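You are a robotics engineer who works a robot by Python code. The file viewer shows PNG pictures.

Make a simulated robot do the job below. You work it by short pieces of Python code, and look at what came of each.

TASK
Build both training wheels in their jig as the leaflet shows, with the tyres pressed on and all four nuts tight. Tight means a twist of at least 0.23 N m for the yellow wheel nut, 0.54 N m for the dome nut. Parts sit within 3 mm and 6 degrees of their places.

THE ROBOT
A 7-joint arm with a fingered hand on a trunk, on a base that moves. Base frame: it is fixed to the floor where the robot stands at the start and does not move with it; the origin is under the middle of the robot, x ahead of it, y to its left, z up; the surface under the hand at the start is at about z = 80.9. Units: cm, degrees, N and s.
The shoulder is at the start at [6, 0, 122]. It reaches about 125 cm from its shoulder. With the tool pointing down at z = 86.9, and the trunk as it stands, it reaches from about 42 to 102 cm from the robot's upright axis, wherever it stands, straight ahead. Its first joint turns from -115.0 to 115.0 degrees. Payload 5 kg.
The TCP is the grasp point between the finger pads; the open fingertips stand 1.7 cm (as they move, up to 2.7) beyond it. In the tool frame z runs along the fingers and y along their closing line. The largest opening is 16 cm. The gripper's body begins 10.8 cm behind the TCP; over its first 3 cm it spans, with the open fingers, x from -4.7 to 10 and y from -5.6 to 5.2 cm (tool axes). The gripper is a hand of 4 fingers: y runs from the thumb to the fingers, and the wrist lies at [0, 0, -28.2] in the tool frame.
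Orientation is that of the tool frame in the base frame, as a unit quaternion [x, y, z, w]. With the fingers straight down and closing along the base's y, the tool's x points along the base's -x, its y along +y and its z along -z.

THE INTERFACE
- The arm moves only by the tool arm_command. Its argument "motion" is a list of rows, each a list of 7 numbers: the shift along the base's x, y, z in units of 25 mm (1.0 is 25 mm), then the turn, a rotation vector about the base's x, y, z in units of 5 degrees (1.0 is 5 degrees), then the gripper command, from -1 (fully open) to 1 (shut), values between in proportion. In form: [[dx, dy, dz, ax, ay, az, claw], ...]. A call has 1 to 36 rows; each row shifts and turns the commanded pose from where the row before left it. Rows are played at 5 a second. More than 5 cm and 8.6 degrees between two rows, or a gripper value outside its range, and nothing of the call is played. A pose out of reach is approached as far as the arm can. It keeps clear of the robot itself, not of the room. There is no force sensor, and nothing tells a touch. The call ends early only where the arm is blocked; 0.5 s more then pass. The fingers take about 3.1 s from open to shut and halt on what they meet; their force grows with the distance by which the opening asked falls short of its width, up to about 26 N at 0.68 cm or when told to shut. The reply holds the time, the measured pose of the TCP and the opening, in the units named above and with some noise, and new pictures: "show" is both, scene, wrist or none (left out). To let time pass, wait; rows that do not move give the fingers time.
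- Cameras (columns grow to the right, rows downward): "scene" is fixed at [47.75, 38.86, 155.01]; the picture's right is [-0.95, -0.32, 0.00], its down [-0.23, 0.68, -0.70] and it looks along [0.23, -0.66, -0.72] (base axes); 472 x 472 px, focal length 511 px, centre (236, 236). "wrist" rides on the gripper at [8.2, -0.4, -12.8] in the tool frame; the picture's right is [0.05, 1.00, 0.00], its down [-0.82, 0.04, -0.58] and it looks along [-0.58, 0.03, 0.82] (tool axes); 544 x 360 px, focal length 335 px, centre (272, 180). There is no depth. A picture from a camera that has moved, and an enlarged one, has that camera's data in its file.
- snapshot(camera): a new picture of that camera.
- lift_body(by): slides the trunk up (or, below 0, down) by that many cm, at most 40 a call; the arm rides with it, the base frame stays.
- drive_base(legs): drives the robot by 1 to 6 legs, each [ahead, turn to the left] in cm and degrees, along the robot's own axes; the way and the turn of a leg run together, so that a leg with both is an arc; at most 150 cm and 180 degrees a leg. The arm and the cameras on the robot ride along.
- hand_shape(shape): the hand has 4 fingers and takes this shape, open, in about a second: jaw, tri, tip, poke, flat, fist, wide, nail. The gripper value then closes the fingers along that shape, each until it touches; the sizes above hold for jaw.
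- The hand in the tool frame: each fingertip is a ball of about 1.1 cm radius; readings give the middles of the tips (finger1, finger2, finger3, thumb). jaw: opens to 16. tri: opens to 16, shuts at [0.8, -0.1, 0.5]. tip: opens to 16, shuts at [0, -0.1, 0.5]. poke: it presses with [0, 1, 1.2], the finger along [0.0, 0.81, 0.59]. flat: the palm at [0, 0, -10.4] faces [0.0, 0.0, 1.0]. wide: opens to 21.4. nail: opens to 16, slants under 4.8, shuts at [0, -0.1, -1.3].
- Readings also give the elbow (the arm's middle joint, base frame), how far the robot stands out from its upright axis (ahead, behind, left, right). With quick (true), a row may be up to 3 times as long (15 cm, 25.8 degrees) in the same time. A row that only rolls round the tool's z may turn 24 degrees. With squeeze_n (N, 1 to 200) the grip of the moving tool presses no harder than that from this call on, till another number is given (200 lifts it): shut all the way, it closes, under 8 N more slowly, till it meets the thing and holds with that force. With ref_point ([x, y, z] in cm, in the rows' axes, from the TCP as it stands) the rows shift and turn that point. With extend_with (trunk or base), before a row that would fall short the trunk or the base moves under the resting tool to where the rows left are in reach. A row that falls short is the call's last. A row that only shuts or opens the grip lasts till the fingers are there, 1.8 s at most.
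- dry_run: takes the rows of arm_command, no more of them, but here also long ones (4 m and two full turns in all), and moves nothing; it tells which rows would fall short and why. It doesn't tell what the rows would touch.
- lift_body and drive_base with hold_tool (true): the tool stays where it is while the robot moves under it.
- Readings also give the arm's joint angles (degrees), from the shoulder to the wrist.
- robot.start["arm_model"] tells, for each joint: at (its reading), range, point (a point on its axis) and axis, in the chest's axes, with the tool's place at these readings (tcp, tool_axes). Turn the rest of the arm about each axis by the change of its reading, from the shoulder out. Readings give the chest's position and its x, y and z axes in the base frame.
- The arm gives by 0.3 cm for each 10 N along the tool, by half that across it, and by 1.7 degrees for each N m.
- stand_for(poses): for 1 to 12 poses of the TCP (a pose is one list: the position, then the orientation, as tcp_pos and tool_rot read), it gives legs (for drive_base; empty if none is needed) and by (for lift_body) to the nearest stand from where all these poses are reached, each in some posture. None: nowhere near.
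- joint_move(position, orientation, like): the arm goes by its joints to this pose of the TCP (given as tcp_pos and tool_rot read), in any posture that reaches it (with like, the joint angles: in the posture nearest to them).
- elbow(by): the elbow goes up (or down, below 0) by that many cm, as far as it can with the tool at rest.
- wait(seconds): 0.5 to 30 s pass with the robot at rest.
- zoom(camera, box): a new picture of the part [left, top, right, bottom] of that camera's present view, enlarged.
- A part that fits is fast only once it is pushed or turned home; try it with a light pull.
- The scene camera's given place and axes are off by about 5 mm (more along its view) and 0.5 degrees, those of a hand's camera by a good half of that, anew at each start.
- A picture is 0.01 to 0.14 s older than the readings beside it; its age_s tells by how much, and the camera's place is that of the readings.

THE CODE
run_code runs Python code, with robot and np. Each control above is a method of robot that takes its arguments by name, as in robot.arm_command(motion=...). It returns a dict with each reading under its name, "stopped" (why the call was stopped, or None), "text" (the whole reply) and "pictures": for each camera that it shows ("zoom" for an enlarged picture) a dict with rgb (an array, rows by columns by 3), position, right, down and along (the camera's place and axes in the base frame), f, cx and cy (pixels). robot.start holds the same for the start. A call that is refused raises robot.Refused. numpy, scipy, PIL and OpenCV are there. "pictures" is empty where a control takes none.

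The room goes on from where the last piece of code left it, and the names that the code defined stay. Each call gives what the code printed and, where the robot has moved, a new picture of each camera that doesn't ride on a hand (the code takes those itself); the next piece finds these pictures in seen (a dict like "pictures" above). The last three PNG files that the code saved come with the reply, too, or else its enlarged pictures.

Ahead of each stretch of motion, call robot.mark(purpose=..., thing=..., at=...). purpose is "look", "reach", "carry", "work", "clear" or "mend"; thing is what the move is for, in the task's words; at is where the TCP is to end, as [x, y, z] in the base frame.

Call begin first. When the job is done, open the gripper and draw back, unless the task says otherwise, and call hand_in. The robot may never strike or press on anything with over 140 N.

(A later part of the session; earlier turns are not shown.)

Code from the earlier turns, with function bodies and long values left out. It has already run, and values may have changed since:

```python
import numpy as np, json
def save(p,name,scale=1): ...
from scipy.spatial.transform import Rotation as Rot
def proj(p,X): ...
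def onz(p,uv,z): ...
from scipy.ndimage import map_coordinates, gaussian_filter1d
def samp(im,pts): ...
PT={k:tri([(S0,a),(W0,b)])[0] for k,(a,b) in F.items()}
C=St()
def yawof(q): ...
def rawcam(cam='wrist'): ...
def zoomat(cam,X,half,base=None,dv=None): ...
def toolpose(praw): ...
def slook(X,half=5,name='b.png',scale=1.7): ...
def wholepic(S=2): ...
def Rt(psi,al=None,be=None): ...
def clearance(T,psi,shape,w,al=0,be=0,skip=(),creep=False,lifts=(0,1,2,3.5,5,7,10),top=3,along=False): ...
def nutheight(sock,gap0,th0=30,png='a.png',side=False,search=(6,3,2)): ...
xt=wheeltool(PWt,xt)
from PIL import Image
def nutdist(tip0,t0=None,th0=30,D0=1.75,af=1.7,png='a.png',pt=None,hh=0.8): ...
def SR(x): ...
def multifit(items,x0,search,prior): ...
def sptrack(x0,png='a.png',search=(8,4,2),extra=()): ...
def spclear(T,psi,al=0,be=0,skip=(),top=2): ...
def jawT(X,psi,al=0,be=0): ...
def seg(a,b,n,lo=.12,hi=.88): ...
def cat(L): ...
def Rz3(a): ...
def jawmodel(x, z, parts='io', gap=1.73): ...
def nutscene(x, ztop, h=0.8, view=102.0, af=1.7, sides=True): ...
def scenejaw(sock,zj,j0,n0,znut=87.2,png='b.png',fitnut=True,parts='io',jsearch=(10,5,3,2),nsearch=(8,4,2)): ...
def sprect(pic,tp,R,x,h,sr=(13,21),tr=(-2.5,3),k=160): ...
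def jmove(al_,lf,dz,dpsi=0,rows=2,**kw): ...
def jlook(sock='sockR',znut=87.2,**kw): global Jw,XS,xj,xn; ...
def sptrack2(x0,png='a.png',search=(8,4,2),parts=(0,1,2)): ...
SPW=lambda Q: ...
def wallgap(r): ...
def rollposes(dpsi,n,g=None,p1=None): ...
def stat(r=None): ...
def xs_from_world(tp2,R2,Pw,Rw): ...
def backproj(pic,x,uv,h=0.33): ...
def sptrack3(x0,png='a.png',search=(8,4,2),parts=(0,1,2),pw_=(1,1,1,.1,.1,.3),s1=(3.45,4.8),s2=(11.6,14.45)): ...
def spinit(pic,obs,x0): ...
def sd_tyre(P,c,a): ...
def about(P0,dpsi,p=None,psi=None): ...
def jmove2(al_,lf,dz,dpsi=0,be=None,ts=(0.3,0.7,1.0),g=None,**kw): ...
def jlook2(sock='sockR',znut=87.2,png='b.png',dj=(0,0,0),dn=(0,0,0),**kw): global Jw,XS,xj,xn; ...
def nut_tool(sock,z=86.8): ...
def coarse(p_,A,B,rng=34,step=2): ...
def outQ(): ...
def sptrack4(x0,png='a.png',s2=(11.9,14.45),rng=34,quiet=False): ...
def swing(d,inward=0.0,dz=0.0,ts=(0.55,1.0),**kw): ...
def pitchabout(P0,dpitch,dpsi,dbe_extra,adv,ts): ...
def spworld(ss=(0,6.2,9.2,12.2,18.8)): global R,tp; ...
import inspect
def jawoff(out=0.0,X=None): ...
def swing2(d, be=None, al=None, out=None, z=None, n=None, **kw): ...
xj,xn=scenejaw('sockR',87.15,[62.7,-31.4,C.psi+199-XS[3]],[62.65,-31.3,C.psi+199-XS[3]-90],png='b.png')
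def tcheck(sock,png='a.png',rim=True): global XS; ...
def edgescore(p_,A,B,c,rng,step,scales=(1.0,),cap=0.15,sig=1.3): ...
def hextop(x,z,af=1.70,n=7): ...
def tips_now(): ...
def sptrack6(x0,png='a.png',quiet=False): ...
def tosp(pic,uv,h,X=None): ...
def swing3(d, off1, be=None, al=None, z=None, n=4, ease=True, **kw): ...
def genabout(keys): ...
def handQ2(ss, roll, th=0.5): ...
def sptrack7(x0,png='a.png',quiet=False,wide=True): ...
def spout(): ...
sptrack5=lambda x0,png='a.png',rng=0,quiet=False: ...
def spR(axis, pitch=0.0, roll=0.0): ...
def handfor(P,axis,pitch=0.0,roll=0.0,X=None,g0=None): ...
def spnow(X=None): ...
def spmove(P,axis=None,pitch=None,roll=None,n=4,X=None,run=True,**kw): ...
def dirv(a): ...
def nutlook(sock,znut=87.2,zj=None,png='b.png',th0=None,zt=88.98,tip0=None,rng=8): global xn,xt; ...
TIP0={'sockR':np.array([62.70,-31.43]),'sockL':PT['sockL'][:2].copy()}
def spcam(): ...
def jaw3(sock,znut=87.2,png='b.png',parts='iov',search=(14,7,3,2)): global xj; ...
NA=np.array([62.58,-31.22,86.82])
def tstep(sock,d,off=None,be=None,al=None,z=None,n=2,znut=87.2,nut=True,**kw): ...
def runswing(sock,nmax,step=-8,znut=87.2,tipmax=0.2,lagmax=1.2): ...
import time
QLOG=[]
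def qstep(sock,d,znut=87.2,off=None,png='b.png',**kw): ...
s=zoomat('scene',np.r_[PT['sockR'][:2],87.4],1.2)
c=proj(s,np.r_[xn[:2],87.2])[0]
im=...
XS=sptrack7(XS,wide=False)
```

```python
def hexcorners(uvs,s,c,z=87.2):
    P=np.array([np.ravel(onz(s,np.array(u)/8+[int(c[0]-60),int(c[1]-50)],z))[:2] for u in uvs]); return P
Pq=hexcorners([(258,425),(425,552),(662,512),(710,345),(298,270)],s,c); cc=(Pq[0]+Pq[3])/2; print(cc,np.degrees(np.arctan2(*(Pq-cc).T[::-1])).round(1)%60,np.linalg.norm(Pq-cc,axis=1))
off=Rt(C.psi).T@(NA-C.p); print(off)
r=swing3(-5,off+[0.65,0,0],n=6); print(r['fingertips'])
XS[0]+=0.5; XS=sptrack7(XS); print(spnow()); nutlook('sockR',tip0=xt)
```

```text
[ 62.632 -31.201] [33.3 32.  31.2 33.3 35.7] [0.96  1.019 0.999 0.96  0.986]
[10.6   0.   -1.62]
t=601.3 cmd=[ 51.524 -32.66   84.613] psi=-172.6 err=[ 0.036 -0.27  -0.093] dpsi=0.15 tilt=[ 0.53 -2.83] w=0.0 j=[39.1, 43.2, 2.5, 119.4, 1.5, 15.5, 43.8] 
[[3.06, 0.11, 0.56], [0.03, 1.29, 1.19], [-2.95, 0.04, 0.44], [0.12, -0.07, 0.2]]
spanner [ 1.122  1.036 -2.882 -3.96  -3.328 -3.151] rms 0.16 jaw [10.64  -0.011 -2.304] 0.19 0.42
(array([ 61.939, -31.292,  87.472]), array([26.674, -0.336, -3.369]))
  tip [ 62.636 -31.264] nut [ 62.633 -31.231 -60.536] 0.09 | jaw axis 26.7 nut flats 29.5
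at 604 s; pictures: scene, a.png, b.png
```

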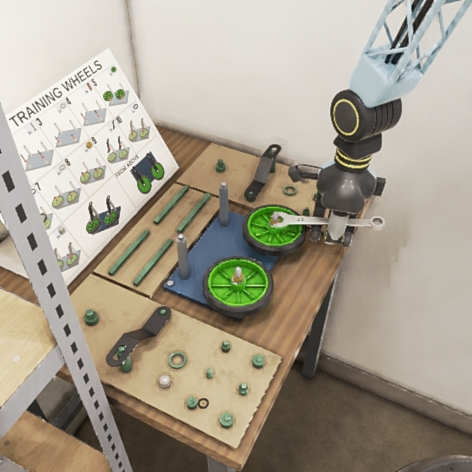

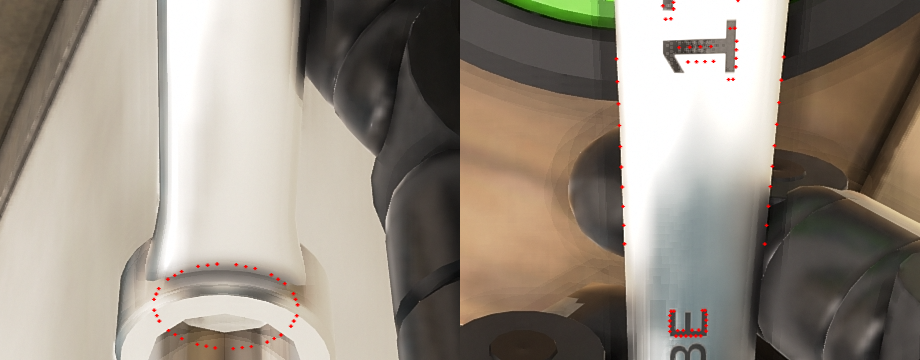

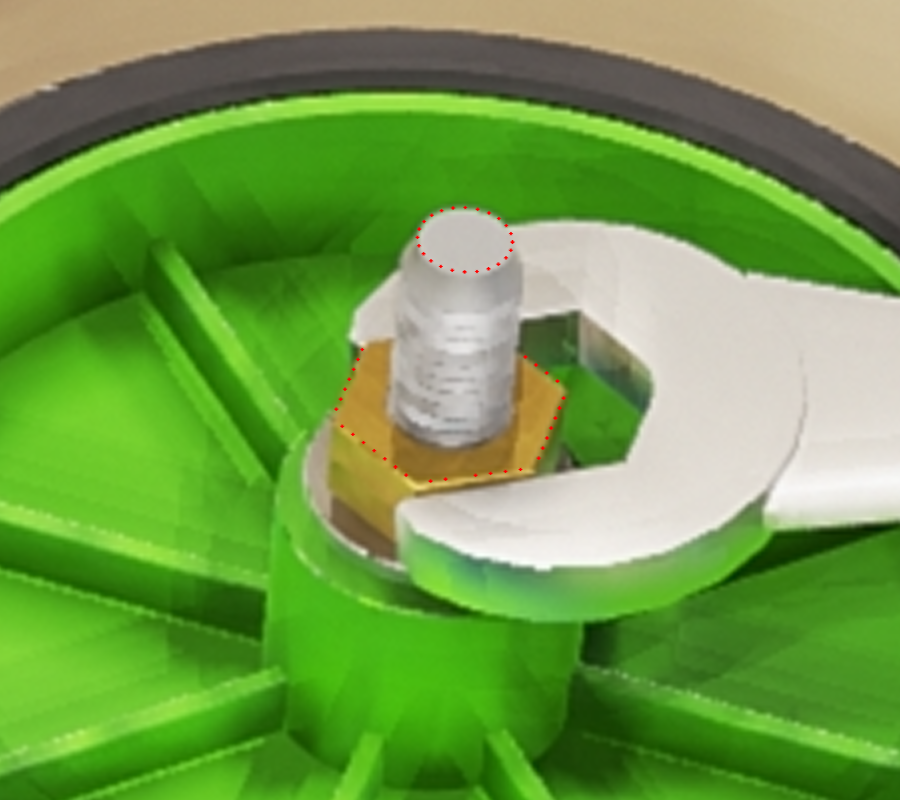

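```python
off=Rt(C.psi).T@(NA-C.p); print(off)
r=swing3(6.0,[off[0]-0.05,-0.1,-1.6],be=1.5,n=3); print(r['fingertips'])
XS=sptrack7([1.2,0.6,-2.3,-1,-4,-2]); print(spnow()); nutlook('sockR',tip0=xt,th0=-60.5); dd,da,Pc,qc=jaw3('sockR',png='c.png')
```

```text
[11.25  0.   -1.62]
t=606.8 cmd=[ 51.754 -33.907  84.927] psi=-166.6 err=[-0.054  0.037  0.063] dpsi=-0.09 tilt=[ 0.37 -1.23] w=0.0 j=[39.1, 43.5, 2.2, 117.5, -1.3, 18.3, 40.5] 
[[3.01, 0.01, 0.47], [0.03, 1.29, 1.19], [-2.97, -0.04, 0.55], [0.12, -0.07, 0.2]]
spanner [ 1.13   0.55  -2.539 -0.884 -4.14  -3.013] rms 0.19 jaw [10.681  0.015 -1.827] 0.37 0.55
(array([ 62.096, -31.454,  87.033]), array([29.603, -2.64 , -3.046]))
  tip [ 62.679 -31.284] nut [ 62.667 -31.251 -59.444] 0.1 | jaw axis 29.6 nut flats 30.6
  cam jaw [ 62.13 -31.37  87.06] [29.5 -2.7 -2.8] scene jaw [ 62.231 -31.216  31.859] 0.19 | nut in jaw frame (along, left) [ 0.353 -0.26 ] angle -1.3
at 607 s; pictures: scene, a.png, b.png, c.png
```

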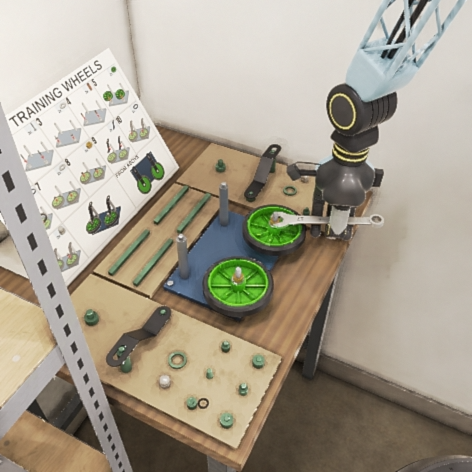

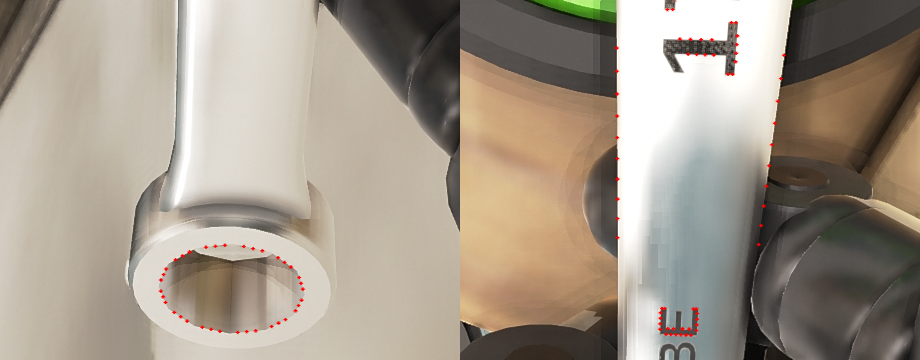

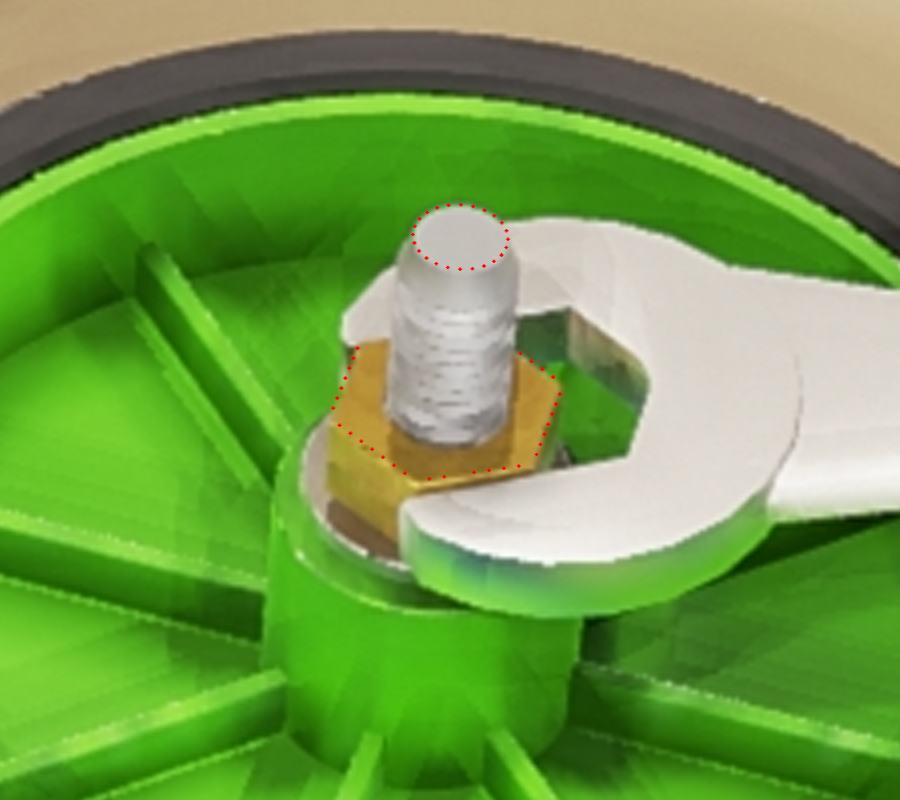

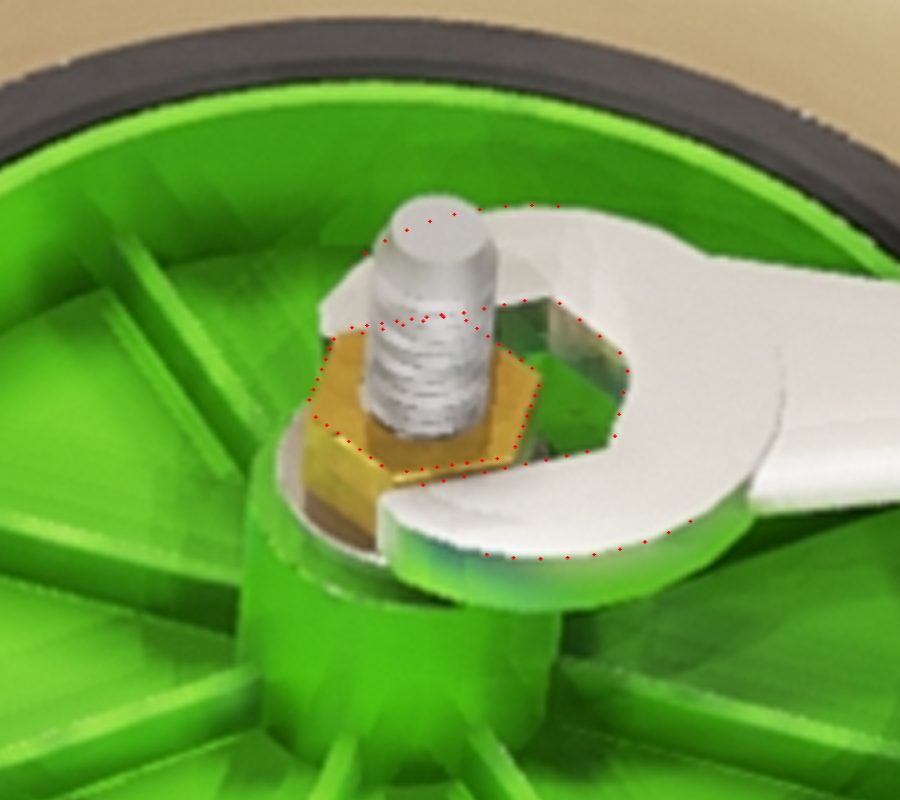

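```python
off=Rt(C.psi).T@(NA-C.p); a=np.radians(15.3-XS[3]); ax=np.array([np.cos(a),-np.sin(a),0]); print(off,off-0.62*ax)
r=swing3(1.0,off-0.62*ax+[0,0,-0.1],be=2.0,n=4); print(r['fingertips'])
XS=sptrack7(XS); print(spnow()); nutlook('sockR',tip0=xt,th0=-60); dd,da,Pc,qc=jaw3('sockR',png='c.png')
```

```text
[11.2 -0.1 -1.6] [10.605  0.073 -1.6  ]
t=608.3 cmd=[ 52.355 -33.774  84.751] psi=-165.6 err=[-0.045 -0.016 -0.041] dpsi=0.06 tilt=[ 0.47 -1.9 ] w=0.0 j=[39.5, 43.7, 3.1, 117.3, -2.7, 17.7, 40.9] 
[[3.0, 0.08, 0.44], [0.03, 1.29, 1.19], [-3.0, 0.01, 0.51], [-0.02, -0.2, 0.25]]
spanner [ 0.712  0.545 -2.324 -0.75  -2.313 -2.535] rms 0.12 jaw [10.283  0.032 -1.92 ] 0.38 0.59
(array([ 62.251, -31.263,  87.029]), array([30.47 , -0.313, -2.572]))
  tip [ 62.878 -31.173] nut [ 62.797 -31.157 -57.298] 0.21 | jaw axis 30.5 nut flats 32.7
  cam jaw [ 62.34 -31.08  87.07] [30.5 -0.4 -2.6] scene jaw [ 62.438 -31.083  32.409] 0.23 | nut in jaw frame (along, left) [ 0.263 -0.255] angle 0.3
at 608 s; pictures: scene, a.png, b.png, c.png
```

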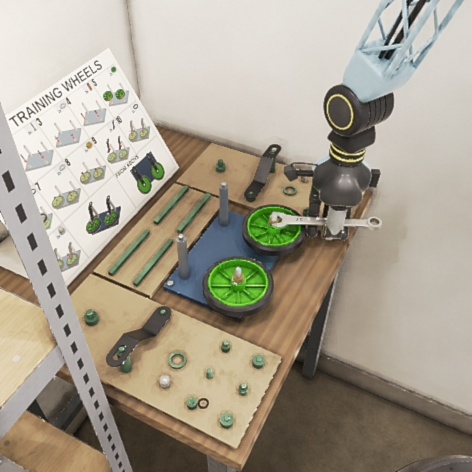

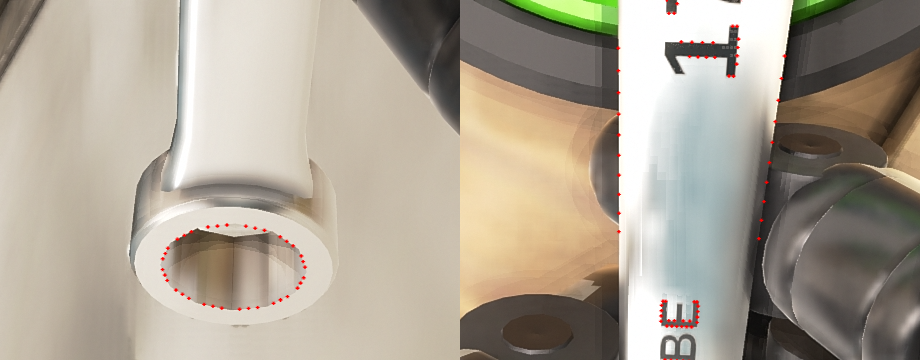

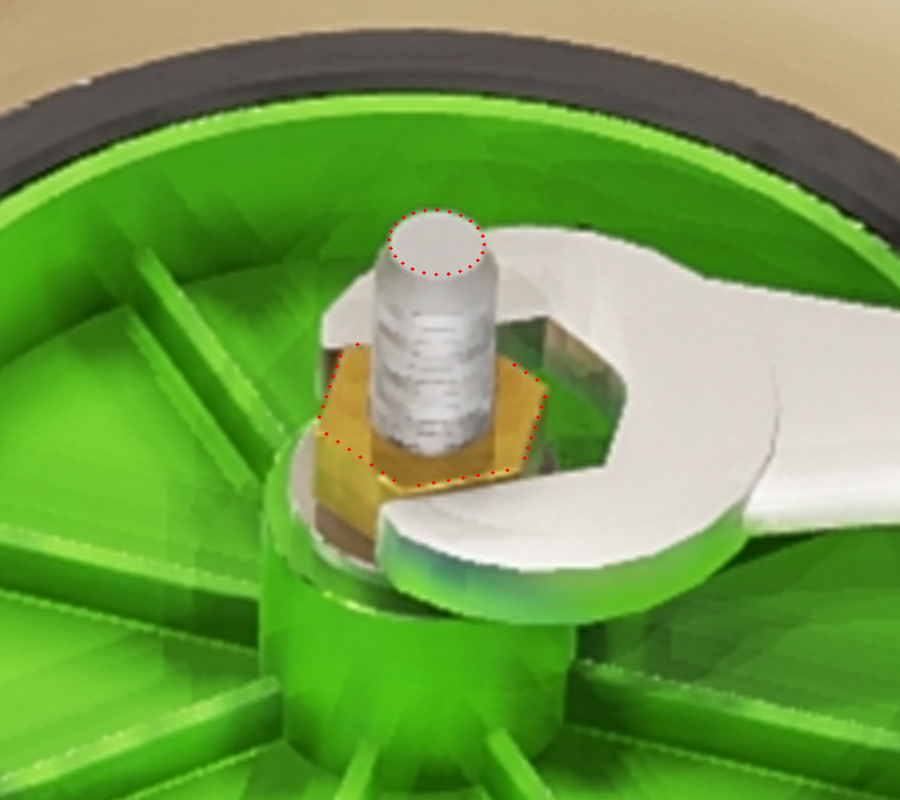

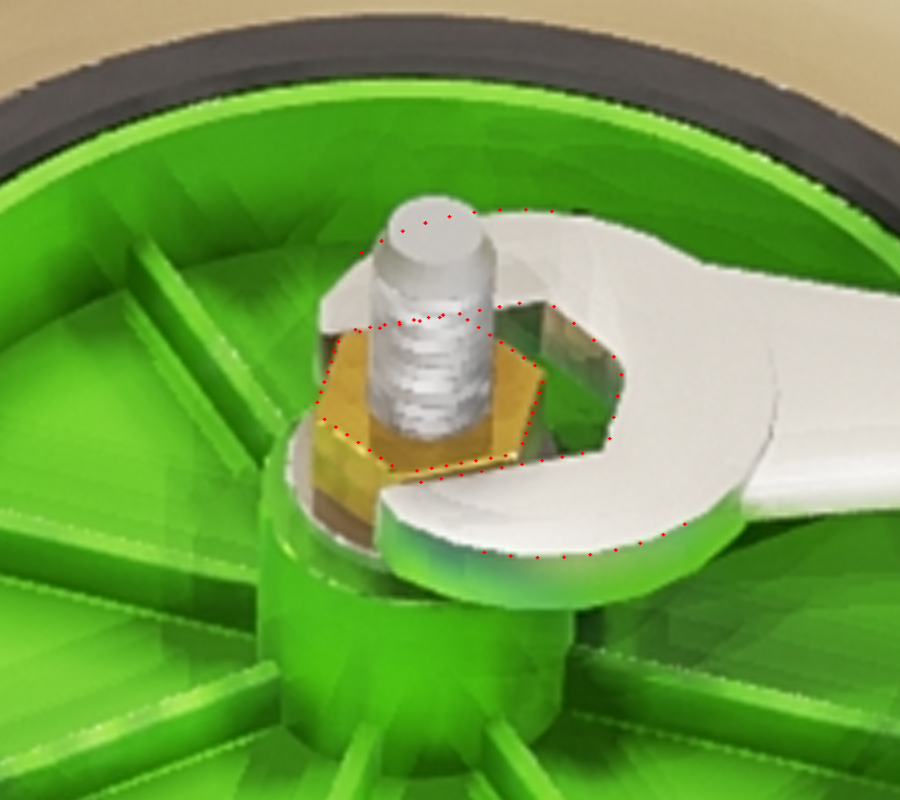

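```python
o=qstep('sockR',-9,off=[10.8,0.0,-1.72],be=2.0)
for k in range(2):
    o=qstep('sockR',-6)
    if np.linalg.norm(o['lean'])>0.45 or o['lag']>12 or o['dp']>0.6 or o['ft'][2,1]>0.3: break
XS=sptrack7([0.9,1.0,-3.0,-4,-6.4,-3],wide=False); XS=sptrack7(XS,wide=False); print(spnow())
```

```text
t=609.1 cmd=[ 51.895 -32.234  84.724] psi=-174.6 err=[-0.015 -0.036 -0.044] dpsi=0.08 tilt=[ 0.43 -1.81] w=0.0 j=[37.1, 43.2, 1.4, 119.1, 1.5, 16.5, 47.0] 
  tip [ 62.762 -31.116] nut [ 62.723 -30.939 -64.331] 0.24 | jaw axis 21.5 nut flats 25.7
  == nut turned -7.0 lag 4.9 lean [0.06 0.31] tool err [-0.02  0.03  0.04] dpsi 0.08 tips y [ 0.08  1.29  0.01 -0.2 ] wall 3.0
t=610.0 cmd=[ 51.847 -31.112  84.724] psi=-180.6 err=[-0.037 -0.048  0.026] dpsi=0.01 tilt=[-0.01 -1.83] w=0.0 j=[34.7, 42.7, -0.2, 120.3, 4.5, 15.4, 51.5] 
  tip [ 62.741 -31.115] nut [ 62.702 -31.072 -69.995] 0.27 | jaw axis 15.5 nut flats 20.0
  == nut turned -5.7 lag 5.3 lean [0.04 0.32] tool err [-0.04  0.05 -0.03] dpsi 0.01 tips y [ 0.08  1.29  0.01 -0.2 ] wall 2.9
t=610.8 cmd=[ 51.917 -29.991  84.724] psi=-186.6 err=[ 0.023 -0.159  0.046] dpsi=0.16 tilt=[ 0.01 -1.84] w=0.0 j=[32.9, 42.5, -1.2, 121.0, 7.4, 15.0, 55.5] 
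  tip [ 62.779 -31.101] nut [ 62.724 -31.078 -74.279] 0.34 | jaw axis 9.5 nut flats 15.7
  == nut turned -4.3 lag 7.0 lean [0.08 0.33] tool err [ 0.04  0.16 -0.04] dpsi 0.16 tips y [-0.01  1.29  0.01 -0.2 ] wall 2.7
spanner [ 1.035  0.8   -3.39  -4.729 -5.025 -3.148] rms 0.15 jaw [10.516 -0.373 -2.529] 0.07 0.23
spanner [ 0.901  0.717 -2.969 -4.676 -6.775 -8.024] rms 0.18 jaw [10.35  -0.441 -1.785] 0.08 0.34
(array([ 62.181, -30.73 ,  86.869]), array([13.379, -4.782, -8.198]))
at 611 s; pictures: scene, b.png, a.png
```

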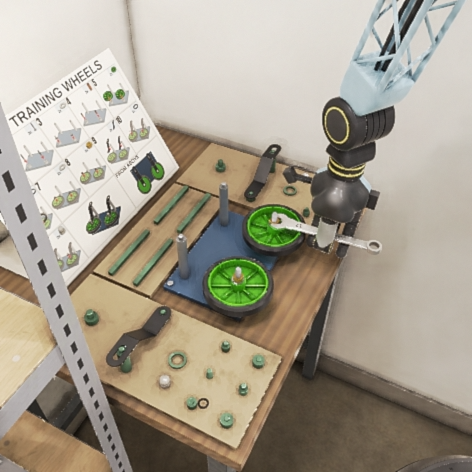

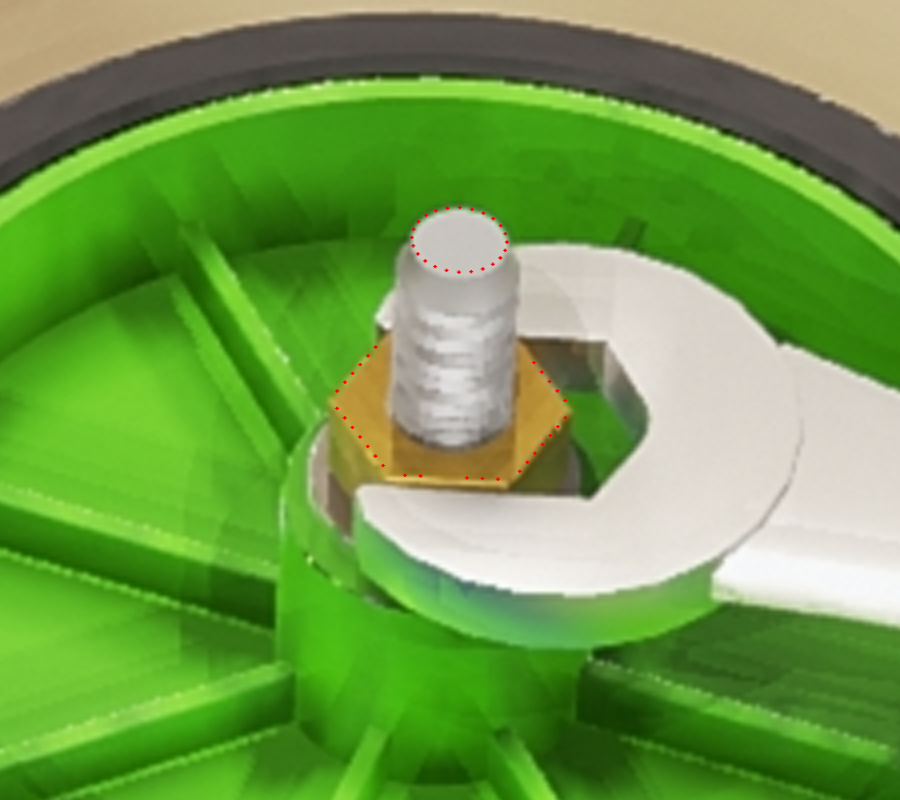

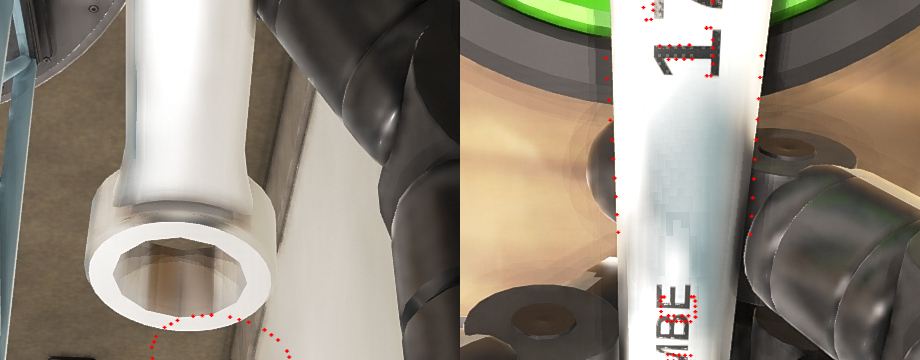

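```python
XS=sptrack7([0.9,0.6,-2.3,-2.5,-3,-3]); print(spnow())
def spokes(sock,png=None,z=84.9,rr=(2.2,4.4)):
    s=zoomat('scene',np.r_[PT[sock][:2],85.3],5.6); c=PT[sock][:2]; an=np.radians(np.arange(0,360,0.5)); R_=np.linspace(*rr,23)
    P=np.stack([c[0]+R_[None]*np.cos(an)[:,None],c[1]+R_[None]*np.sin(an)[:,None],np.full((len(an),len(R_)),z)],-1); uv=proj(s,P.reshape(-1,3)).reshape(len(an),len(R_),2)
    pol=samp(s['rgb'],uv); return s,pol
s,pol=spokes('sockR'); save(s,'b.png',2); save(wholepic(2),'c.png',1)
```

```text
spanner [ 0.836  0.578 -2.394 -1.979 -2.535 -4.209] rms 0.06 jaw [10.391 -0.14  -1.942] 0.39 0.61
(array([ 62.183, -31.034,  87.028]), array([10.698, -0.536, -4.288]))
at 611 s; pictures: a.png, b.png, c.png
```

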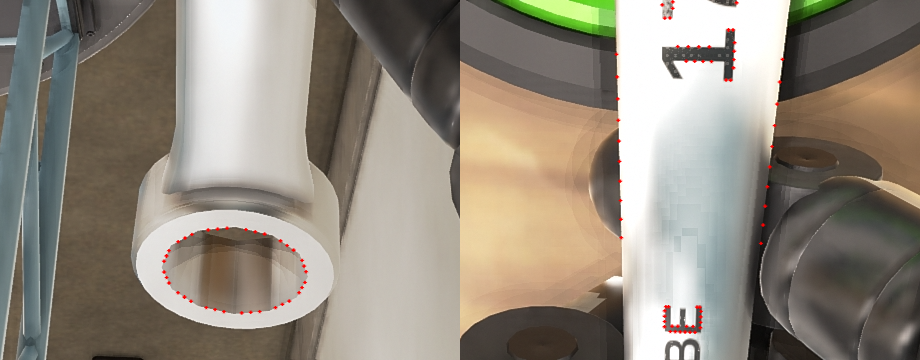

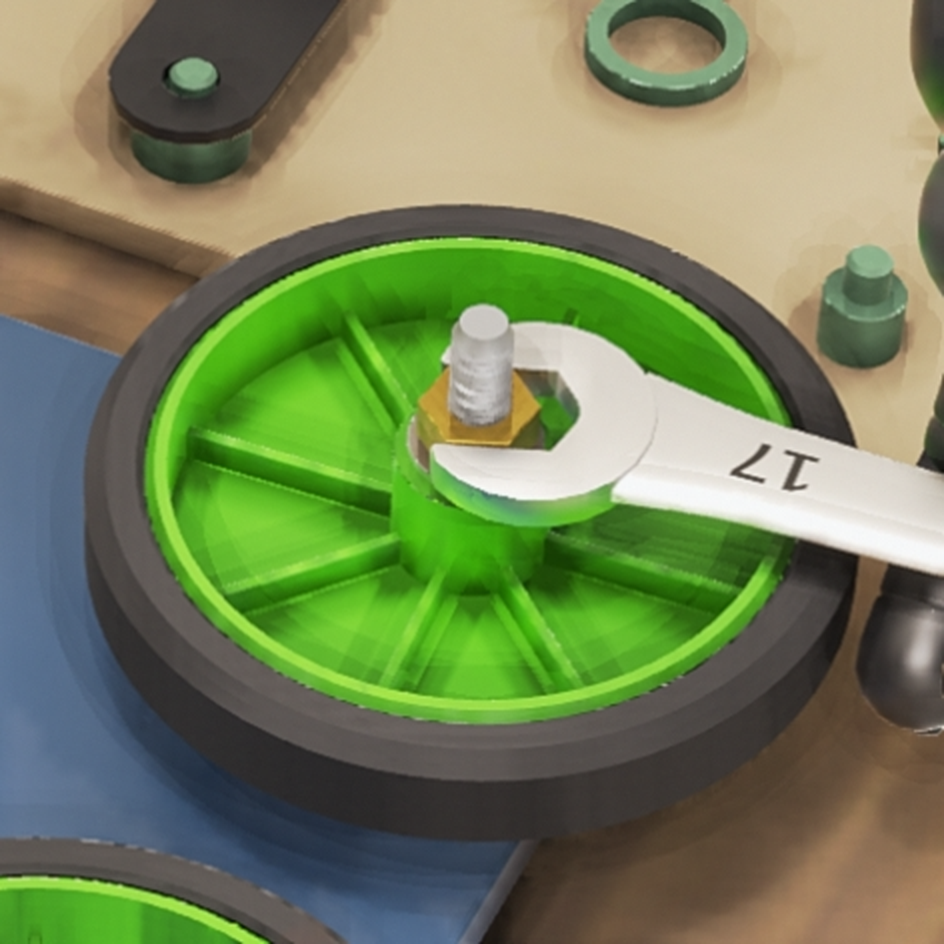

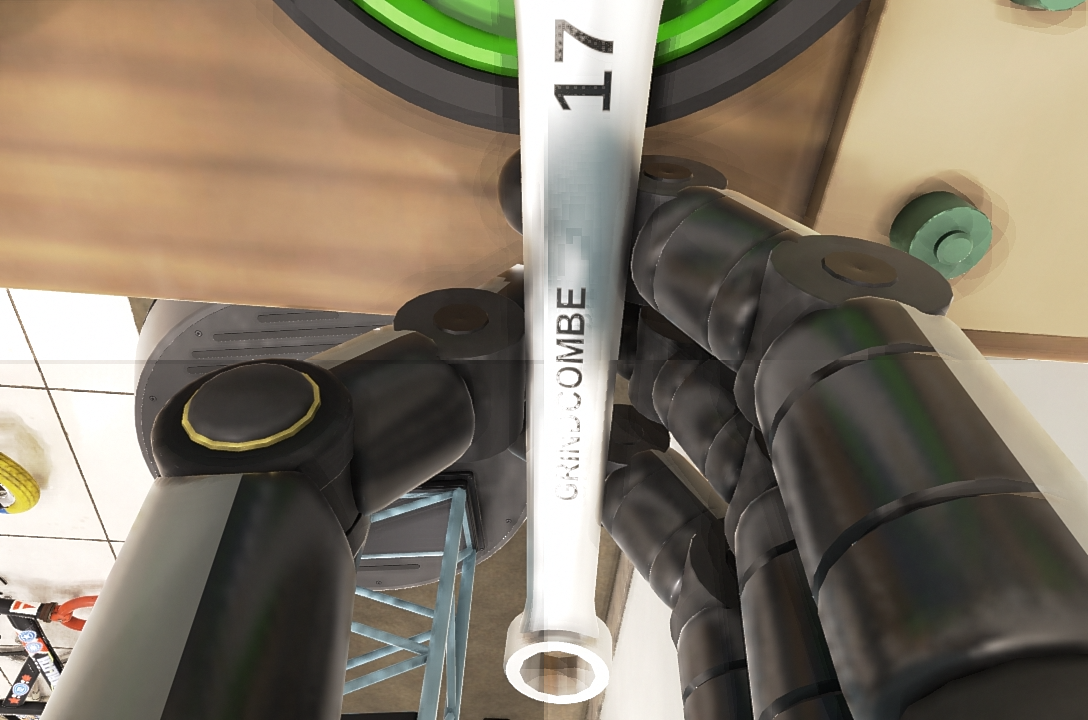

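```python
def spokeang(sock,ref=None):
    s,pol=spokes(sock); g=np.log(pol+12.).mean(2); g=g-gaussian_filter1d(g,16,axis=0,mode='wrap'); green=(pol[...,1]>1.25*pol[...,2]+10)&(pol[...,1]>1.15*pol[...,0]); g=(g*green).mean(1)
    if ref is None: return g
    sh=np.arange(-40,41); cc=[(np.roll(ref,k)*g).sum() for k in sh]; return g,sh[int(np.argmax(cc))]*.5
SPK=spokeang('sockR')
for k in range(3):
    o=qstep('sockR',-7); SPK,dw=spokeang('sockR',SPK); XS=sptrack7(XS); print('  wheel turned',dw)
    if np.linalg.norm(o['lean'])>0.5 or o['lag']>11 or o['dp']>0.6 or o['ft'][2,1]>0.3 or XS[3]<-4: break
```

```text
t=611.7 cmd=[ 52.147 -28.7    84.724] psi=-193.6 err=[-0.137 -0.1   -0.024] dpsi=-0.20 tilt=[-0.45 -1.79] w=0.0 j=[29.7, 42.3, -3.2, 121.9, 11.1, 14.4, 61.1] 
  tip [ 62.806 -31.083] nut [ 62.743 -31.061 -82.492] 0.18 | jaw axis 3.7 nut flats 7.5
  == nut turned -8.2 lag 5.8 lean [0.11 0.35] tool err [-0.11  0.13  0.02] dpsi -0.2 tips y [-0.01  1.29  0.01 -0.2 ] wall 2.5
spanner [ 0.853  0.597 -2.376 -1.837 -2.99  -4.369] rms 0.09 jaw [10.406 -0.096 -1.846] 0.39 0.62
  wheel turned -1.0
t=612.5 cmd=[ 52.531 -27.448  84.724] psi=-200.6 err=[-0.151 -0.262 -0.074] dpsi=0.07 tilt=[-0.71 -1.97] w=0.0 j=[27.2, 42.2, -4.5, 122.5, 14.7, 13.8, 66.1] 
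  tip [ 62.841 -31.056] nut [ 62.76  -31.039 -90.848] 0.23 | jaw axis -3.4 nut flats -0.8
  == nut turned -8.4 lag 4.4 lean [0.14 0.37] tool err [-0.05  0.3   0.07] dpsi 0.07 tips y [-0.01  1.29  0.01 -0.2 ] wall 3.0
spanner [ 0.835  0.585 -2.405 -2.133 -2.454 -4.466] rms 0.13 jaw [10.389 -0.158 -1.965] 0.38 0.61
  wheel turned -1.0
t=613.4 cmd=[ 53.066 -26.251  84.724] psi=-207.6 err=[ 0.014 -0.049 -0.004] dpsi=-0.08 tilt=[-0.86 -1.56] w=0.0 j=[23.9, 42.3, -6.4, 122.5, 18.2, 14.4, 71.5] 
  tip [ 62.886 -31.057] nut [ 62.794 -31.026 -96.6  ] 0.42 | jaw axis -10.1 nut flats -6.6
  == nut turned -5.8 lag 5.7 lean [0.19 0.37] tool err [0.03 0.04 0.01] dpsi -0.08 tips y [-0.01  1.29  0.01 -0.2 ] wall 2.9
spanner [ 0.83   0.609 -2.421 -1.73  -2.278 -4.47 ] rms 0.22 jaw [10.39  -0.067 -2.009] 0.38 0.59
  wheel turned -0.5
at 613 s; pictures: scene, b.png, a.png
```

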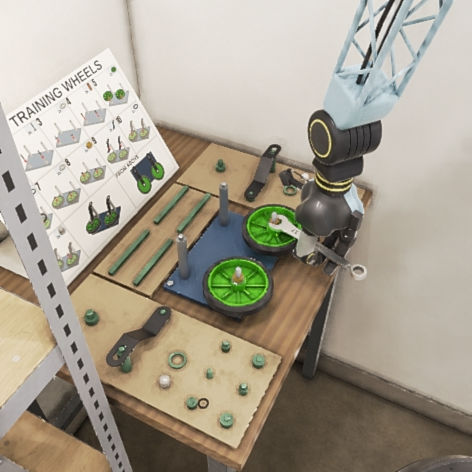

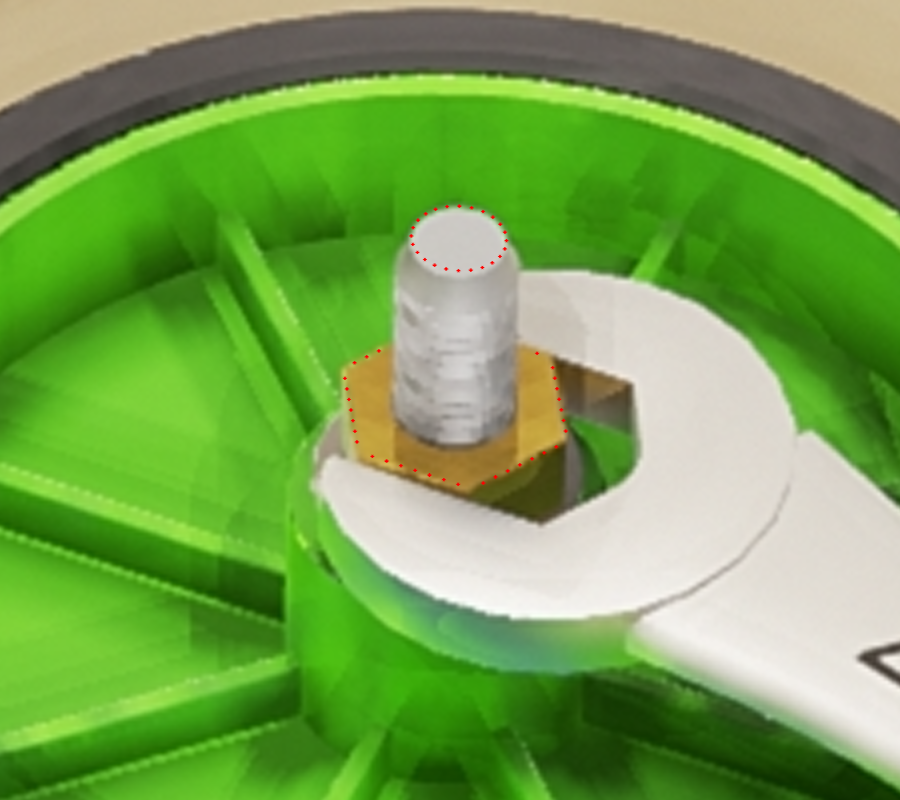

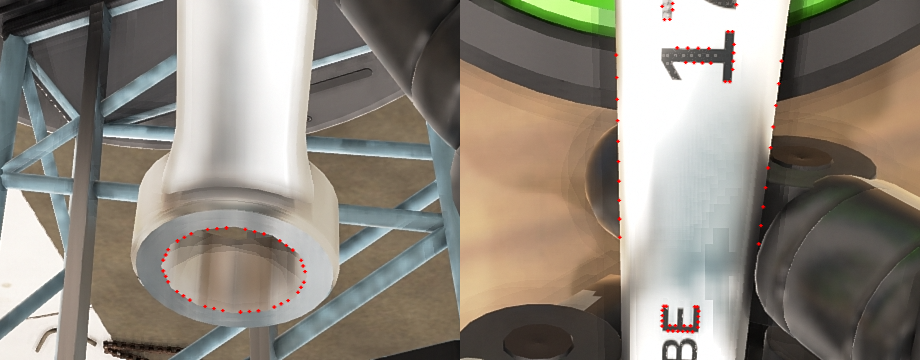

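```python
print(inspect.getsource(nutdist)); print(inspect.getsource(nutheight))
def boltcrop(sock,c=None,S=8,n=4):
    c=TIP0[sock] if c is None else c; ims=[zoomat('scene',np.r_[PT[sock][:2],87.4],1.2) for k in range(n)]; s=dict(ims[0]); s['rgb']=np.mean([i['rgb'] for i in ims],0).astype(np.uint8)
    q=proj(s,np.r_[c,87.4])[0]; box=(int(q[0]-50),int(q[1]-60),int(q[0]+50),int(q[1]+60)); return s,box,Image.fromarray(s['rgb']).crop(box).resize((100*S,120*S),Image.BICUBIC)
sR,bR,iR=boltcrop('sockR',xn[:2]); sL,bL,iL=boltcrop('sockL'); iR.save('a.png'); iL.save('b.png'); print(bR,bL)
```

```text
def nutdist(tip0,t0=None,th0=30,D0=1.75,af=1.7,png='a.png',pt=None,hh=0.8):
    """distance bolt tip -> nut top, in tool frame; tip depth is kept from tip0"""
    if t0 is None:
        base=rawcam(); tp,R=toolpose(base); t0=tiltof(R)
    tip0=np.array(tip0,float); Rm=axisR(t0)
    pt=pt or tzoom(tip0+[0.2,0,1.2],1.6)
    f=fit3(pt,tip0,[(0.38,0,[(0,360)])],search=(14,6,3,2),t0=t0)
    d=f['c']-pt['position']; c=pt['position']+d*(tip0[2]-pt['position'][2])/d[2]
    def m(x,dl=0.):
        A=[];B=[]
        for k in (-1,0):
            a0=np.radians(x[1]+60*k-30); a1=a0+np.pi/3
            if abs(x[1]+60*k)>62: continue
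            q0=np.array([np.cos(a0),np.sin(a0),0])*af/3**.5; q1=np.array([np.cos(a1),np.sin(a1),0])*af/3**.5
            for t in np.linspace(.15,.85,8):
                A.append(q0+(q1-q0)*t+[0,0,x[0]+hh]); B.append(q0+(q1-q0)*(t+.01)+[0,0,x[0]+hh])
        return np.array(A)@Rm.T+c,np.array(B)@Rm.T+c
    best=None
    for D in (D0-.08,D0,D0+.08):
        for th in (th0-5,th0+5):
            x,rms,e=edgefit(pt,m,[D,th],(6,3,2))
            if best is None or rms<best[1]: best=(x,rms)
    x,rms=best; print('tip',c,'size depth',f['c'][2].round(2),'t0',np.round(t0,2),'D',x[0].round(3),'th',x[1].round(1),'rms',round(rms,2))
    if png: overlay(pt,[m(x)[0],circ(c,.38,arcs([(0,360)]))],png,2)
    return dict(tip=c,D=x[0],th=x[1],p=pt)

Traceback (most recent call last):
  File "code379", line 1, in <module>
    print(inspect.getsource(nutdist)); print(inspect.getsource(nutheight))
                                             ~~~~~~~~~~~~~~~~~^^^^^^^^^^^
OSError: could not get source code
at 613 s; pictures: none, as the robot has not moved
```

```python
def boltcrop(sock,c=None,S=8,n=4):
    c=TIP0[sock] if c is None else c; ims=[zoomat('scene',np.r_[PT[sock][:2],87.4],1.2) for k in range(n)]; s=dict(ims[0]); s['rgb']=np.mean([i['rgb'] for i in ims],0).astype(np.uint8)
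    q=proj(s,np.r_[c,87.4])[0]; box=(int(q[0]-50),int(q[1]-60),int(q[0]+50),int(q[1]+60)); return s,box,Image.fromarray(s['rgb']).crop(box).resize((100*S,120*S),Image.BICUBIC)
sR,bR,iR=boltcrop('sockR',xn[:2]); sL,bL,iL=boltcrop('sockL'); iR.save('a.png'); iL.save('b.png'); print(bR,bL)
```

```text
(184, 183, 284, 303) (190, 178, 290, 298)
at 613 s; pictures: a.png, b.png
```

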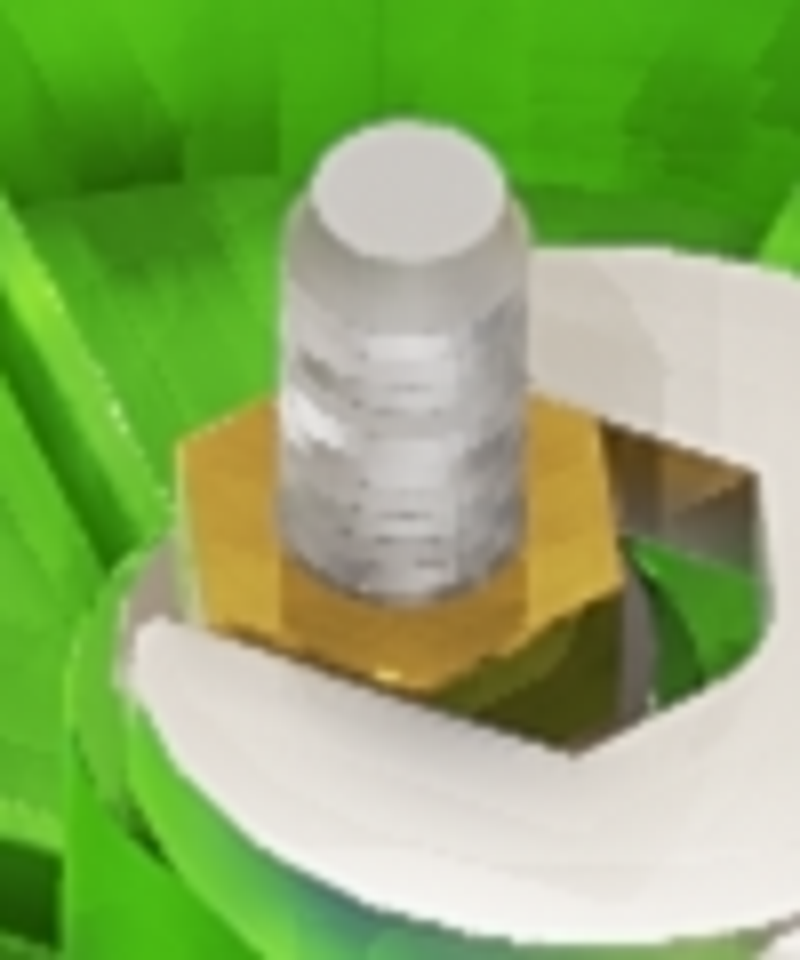

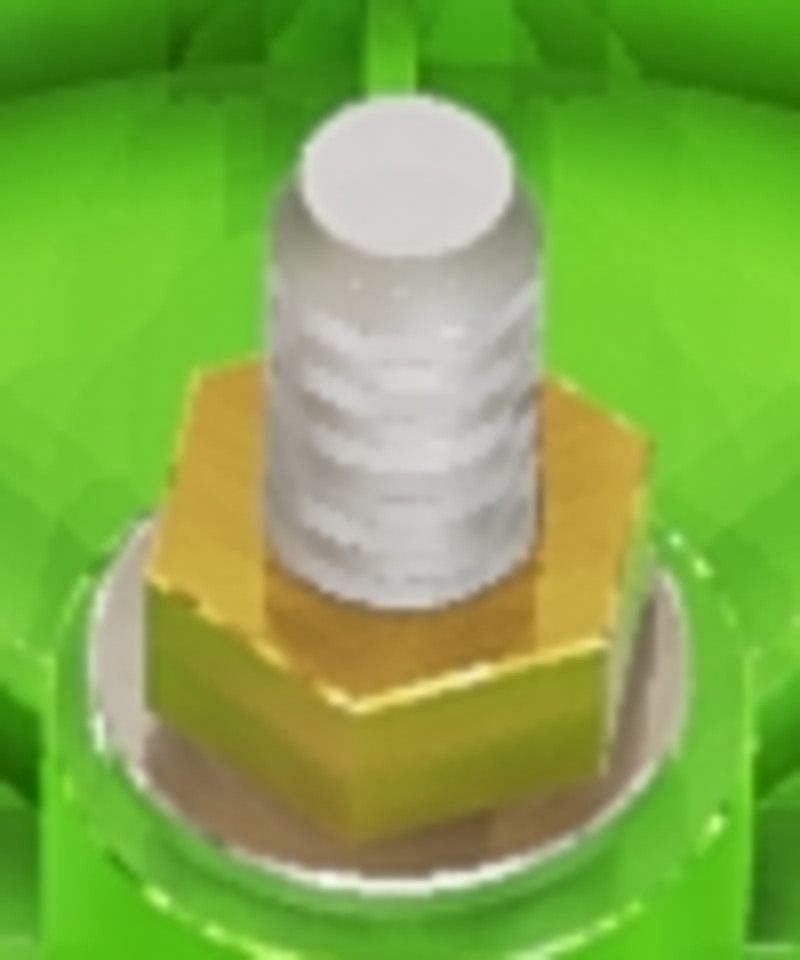

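```python
for ps in (-222,-226,-229):
    T=NA-Rt(ps)@(Rt(C.psi).T@(NA-C.p)); print(ps,clearance(T,ps,'jaw',0,0,C.be,skip=('yL','yR'))[:2])
for k in range(2):
    o=qstep('sockR',-8); SPK,dw=spokeang('sockR',SPK); XS=sptrack7(XS); print('  wheel turned',dw)
    if np.linalg.norm(o['lean'])>0.6 or o['dp']>0.6 or o['ft'][2,1]>0.3 or XS[3]<-4: break
```

```text
-222 [(0.52, 'wheelR', 'outer'), (2.37, 'wheelL', 'thumb')]
-226 [(0.52, 'wheelR', 'outer'), (1.71, 'wheelL', 'thumb')]
-229 [(0.51, 'wheelR', 'outer'), (1.22, 'wheelL', 'thumb')]
t=614.1 cmd=[ 53.85  -24.975  84.724] psi=-215.6 err=[ 0.05  -0.065  0.026] dpsi=-0.06 tilt=[-1.03 -1.71] w=0.0 j=[20.8, 42.4, -8.1, 122.6, 22.3, 14.4, 77.5] 
  tip [ 62.922 -31.056] nut [  62.818  -31.019 -102.658] 0.22 | jaw axis -18.6 nut flats -12.7
  == nut turned -6.1 lag 7.6 lean [0.22 0.37] tool err [ 0.08  0.02 -0.02] dpsi -0.06 tips y [ 0.1   1.29  0.01 -0.2 ] wall 2.5
spanner [ 0.843  0.636 -2.444 -2.293 -2.892 -4.913] rms 0.21 jaw [10.391 -0.133 -1.928] 0.37 0.59
  wheel turned -1.0
t=615.0 cmd=[ 54.804 -23.821  84.724] psi=-223.6 err=[-0.204 -0.229  0.106] dpsi=0.15 tilt=[-1.15 -1.64] w=0.0 j=[17.5, 42.7, -10.2, 122.3, 26.0, 15.1, 83.4] 
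  tip [ 62.929 -31.147] nut [  62.794  -31.078 -107.593] 0.45 | jaw axis -26.0 nut flats -17.6
  == nut turned -4.9 lag 10.7 lean [0.23 0.28] tool err [ 0.01  0.31 -0.11] dpsi 0.15 tips y [ 0.1   1.29  0.2  -0.2 ] wall 2.6
spanner [ 0.923  0.799 -2.561 -3.958 -3.653 -4.3  ] rms 0.13 jaw [10.437 -0.247 -1.922] 0.36 0.58
  wheel turned 1.0
at 617 s; pictures: scene, b.png, a.png
```

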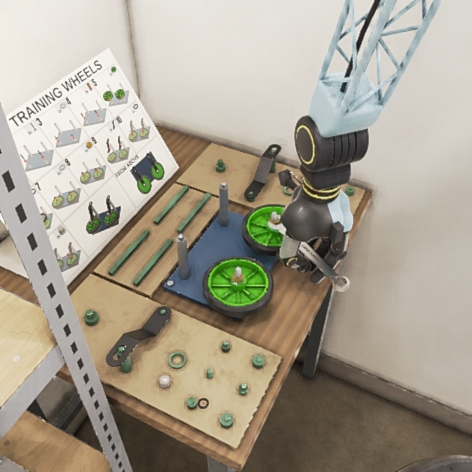

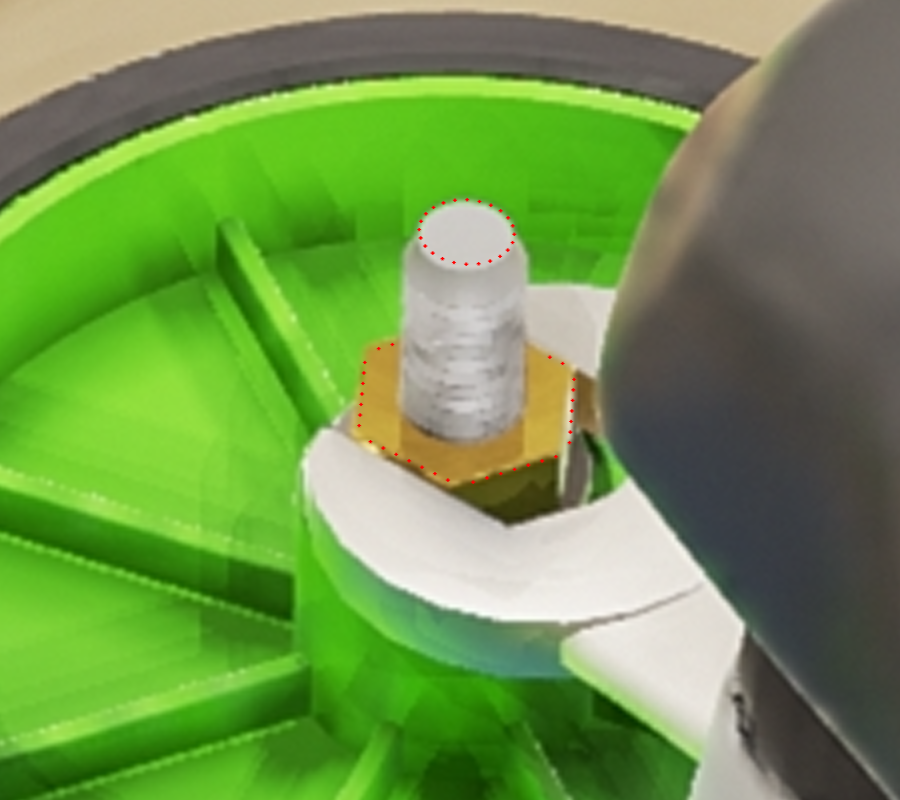

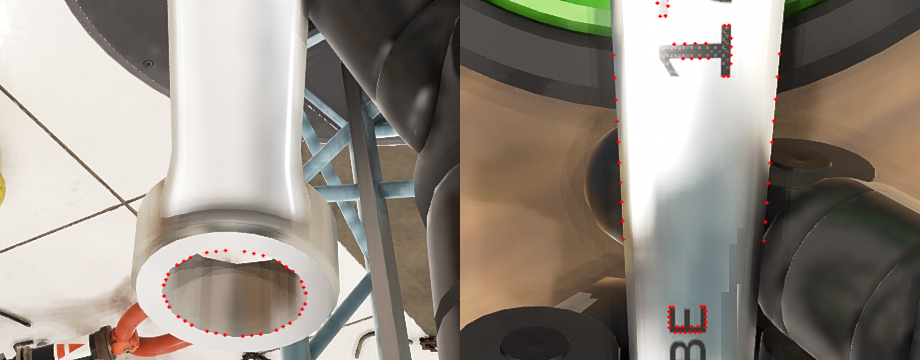

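```python
def armdef(n=8):
    E=[];D=[]
    for k in range(n):
        tp,R=toolpose(rawcam()); E.append(Rt(C.psi).T@(tp-C.p)); D.append(np.degrees(Rot.from_matrix(R@Rt(C.psi).T).as_rotvec())[2])
    print('  arm gives (tool)',np.mean(E,0).round(2),'yaw',np.mean(D).round(2),'+-',(np.std(D)/n**.5).round(2)); return np.mean(E,0),np.mean(D)
armdef()
o=qstep('sockR',-5); armdef(); print(o['ft'])
```

```text
arm gives (tool) [-0.08  0.1  -0.18] yaw 0.22 +- 0.0
t=620.3 cmd=[ 55.479 -23.172  84.724] psi=-228.6 err=[-0.189 -0.138 -0.034] dpsi=0.17 tilt=[-1.27 -1.44] w=0.0 j=[15.9, 43.0, -10.8, 121.8, 26.2, 15.4, 89.4] 
  tip [ 62.94  -31.149] nut [  62.852  -31.01  -116.363] 0.1 | jaw axis -29.3 nut flats -26.4
  == nut turned -8.8 lag 6.9 lean [0.24 0.28] tool err [-0.02  0.23  0.03] dpsi 0.17 tips y [ 0.1   1.29  0.28 -0.2 ] wall 2.5
  arm gives (tool) [-0.11 -0.07 -0.08] yaw 0.25 +- 0.0
[[ 3.    0.1   0.46]
 [ 0.03  1.29  1.19]
 [-3.    0.28  0.61]
 [-0.02 -0.2   0.25]]
at 621 s; pictures: scene, b.png
```

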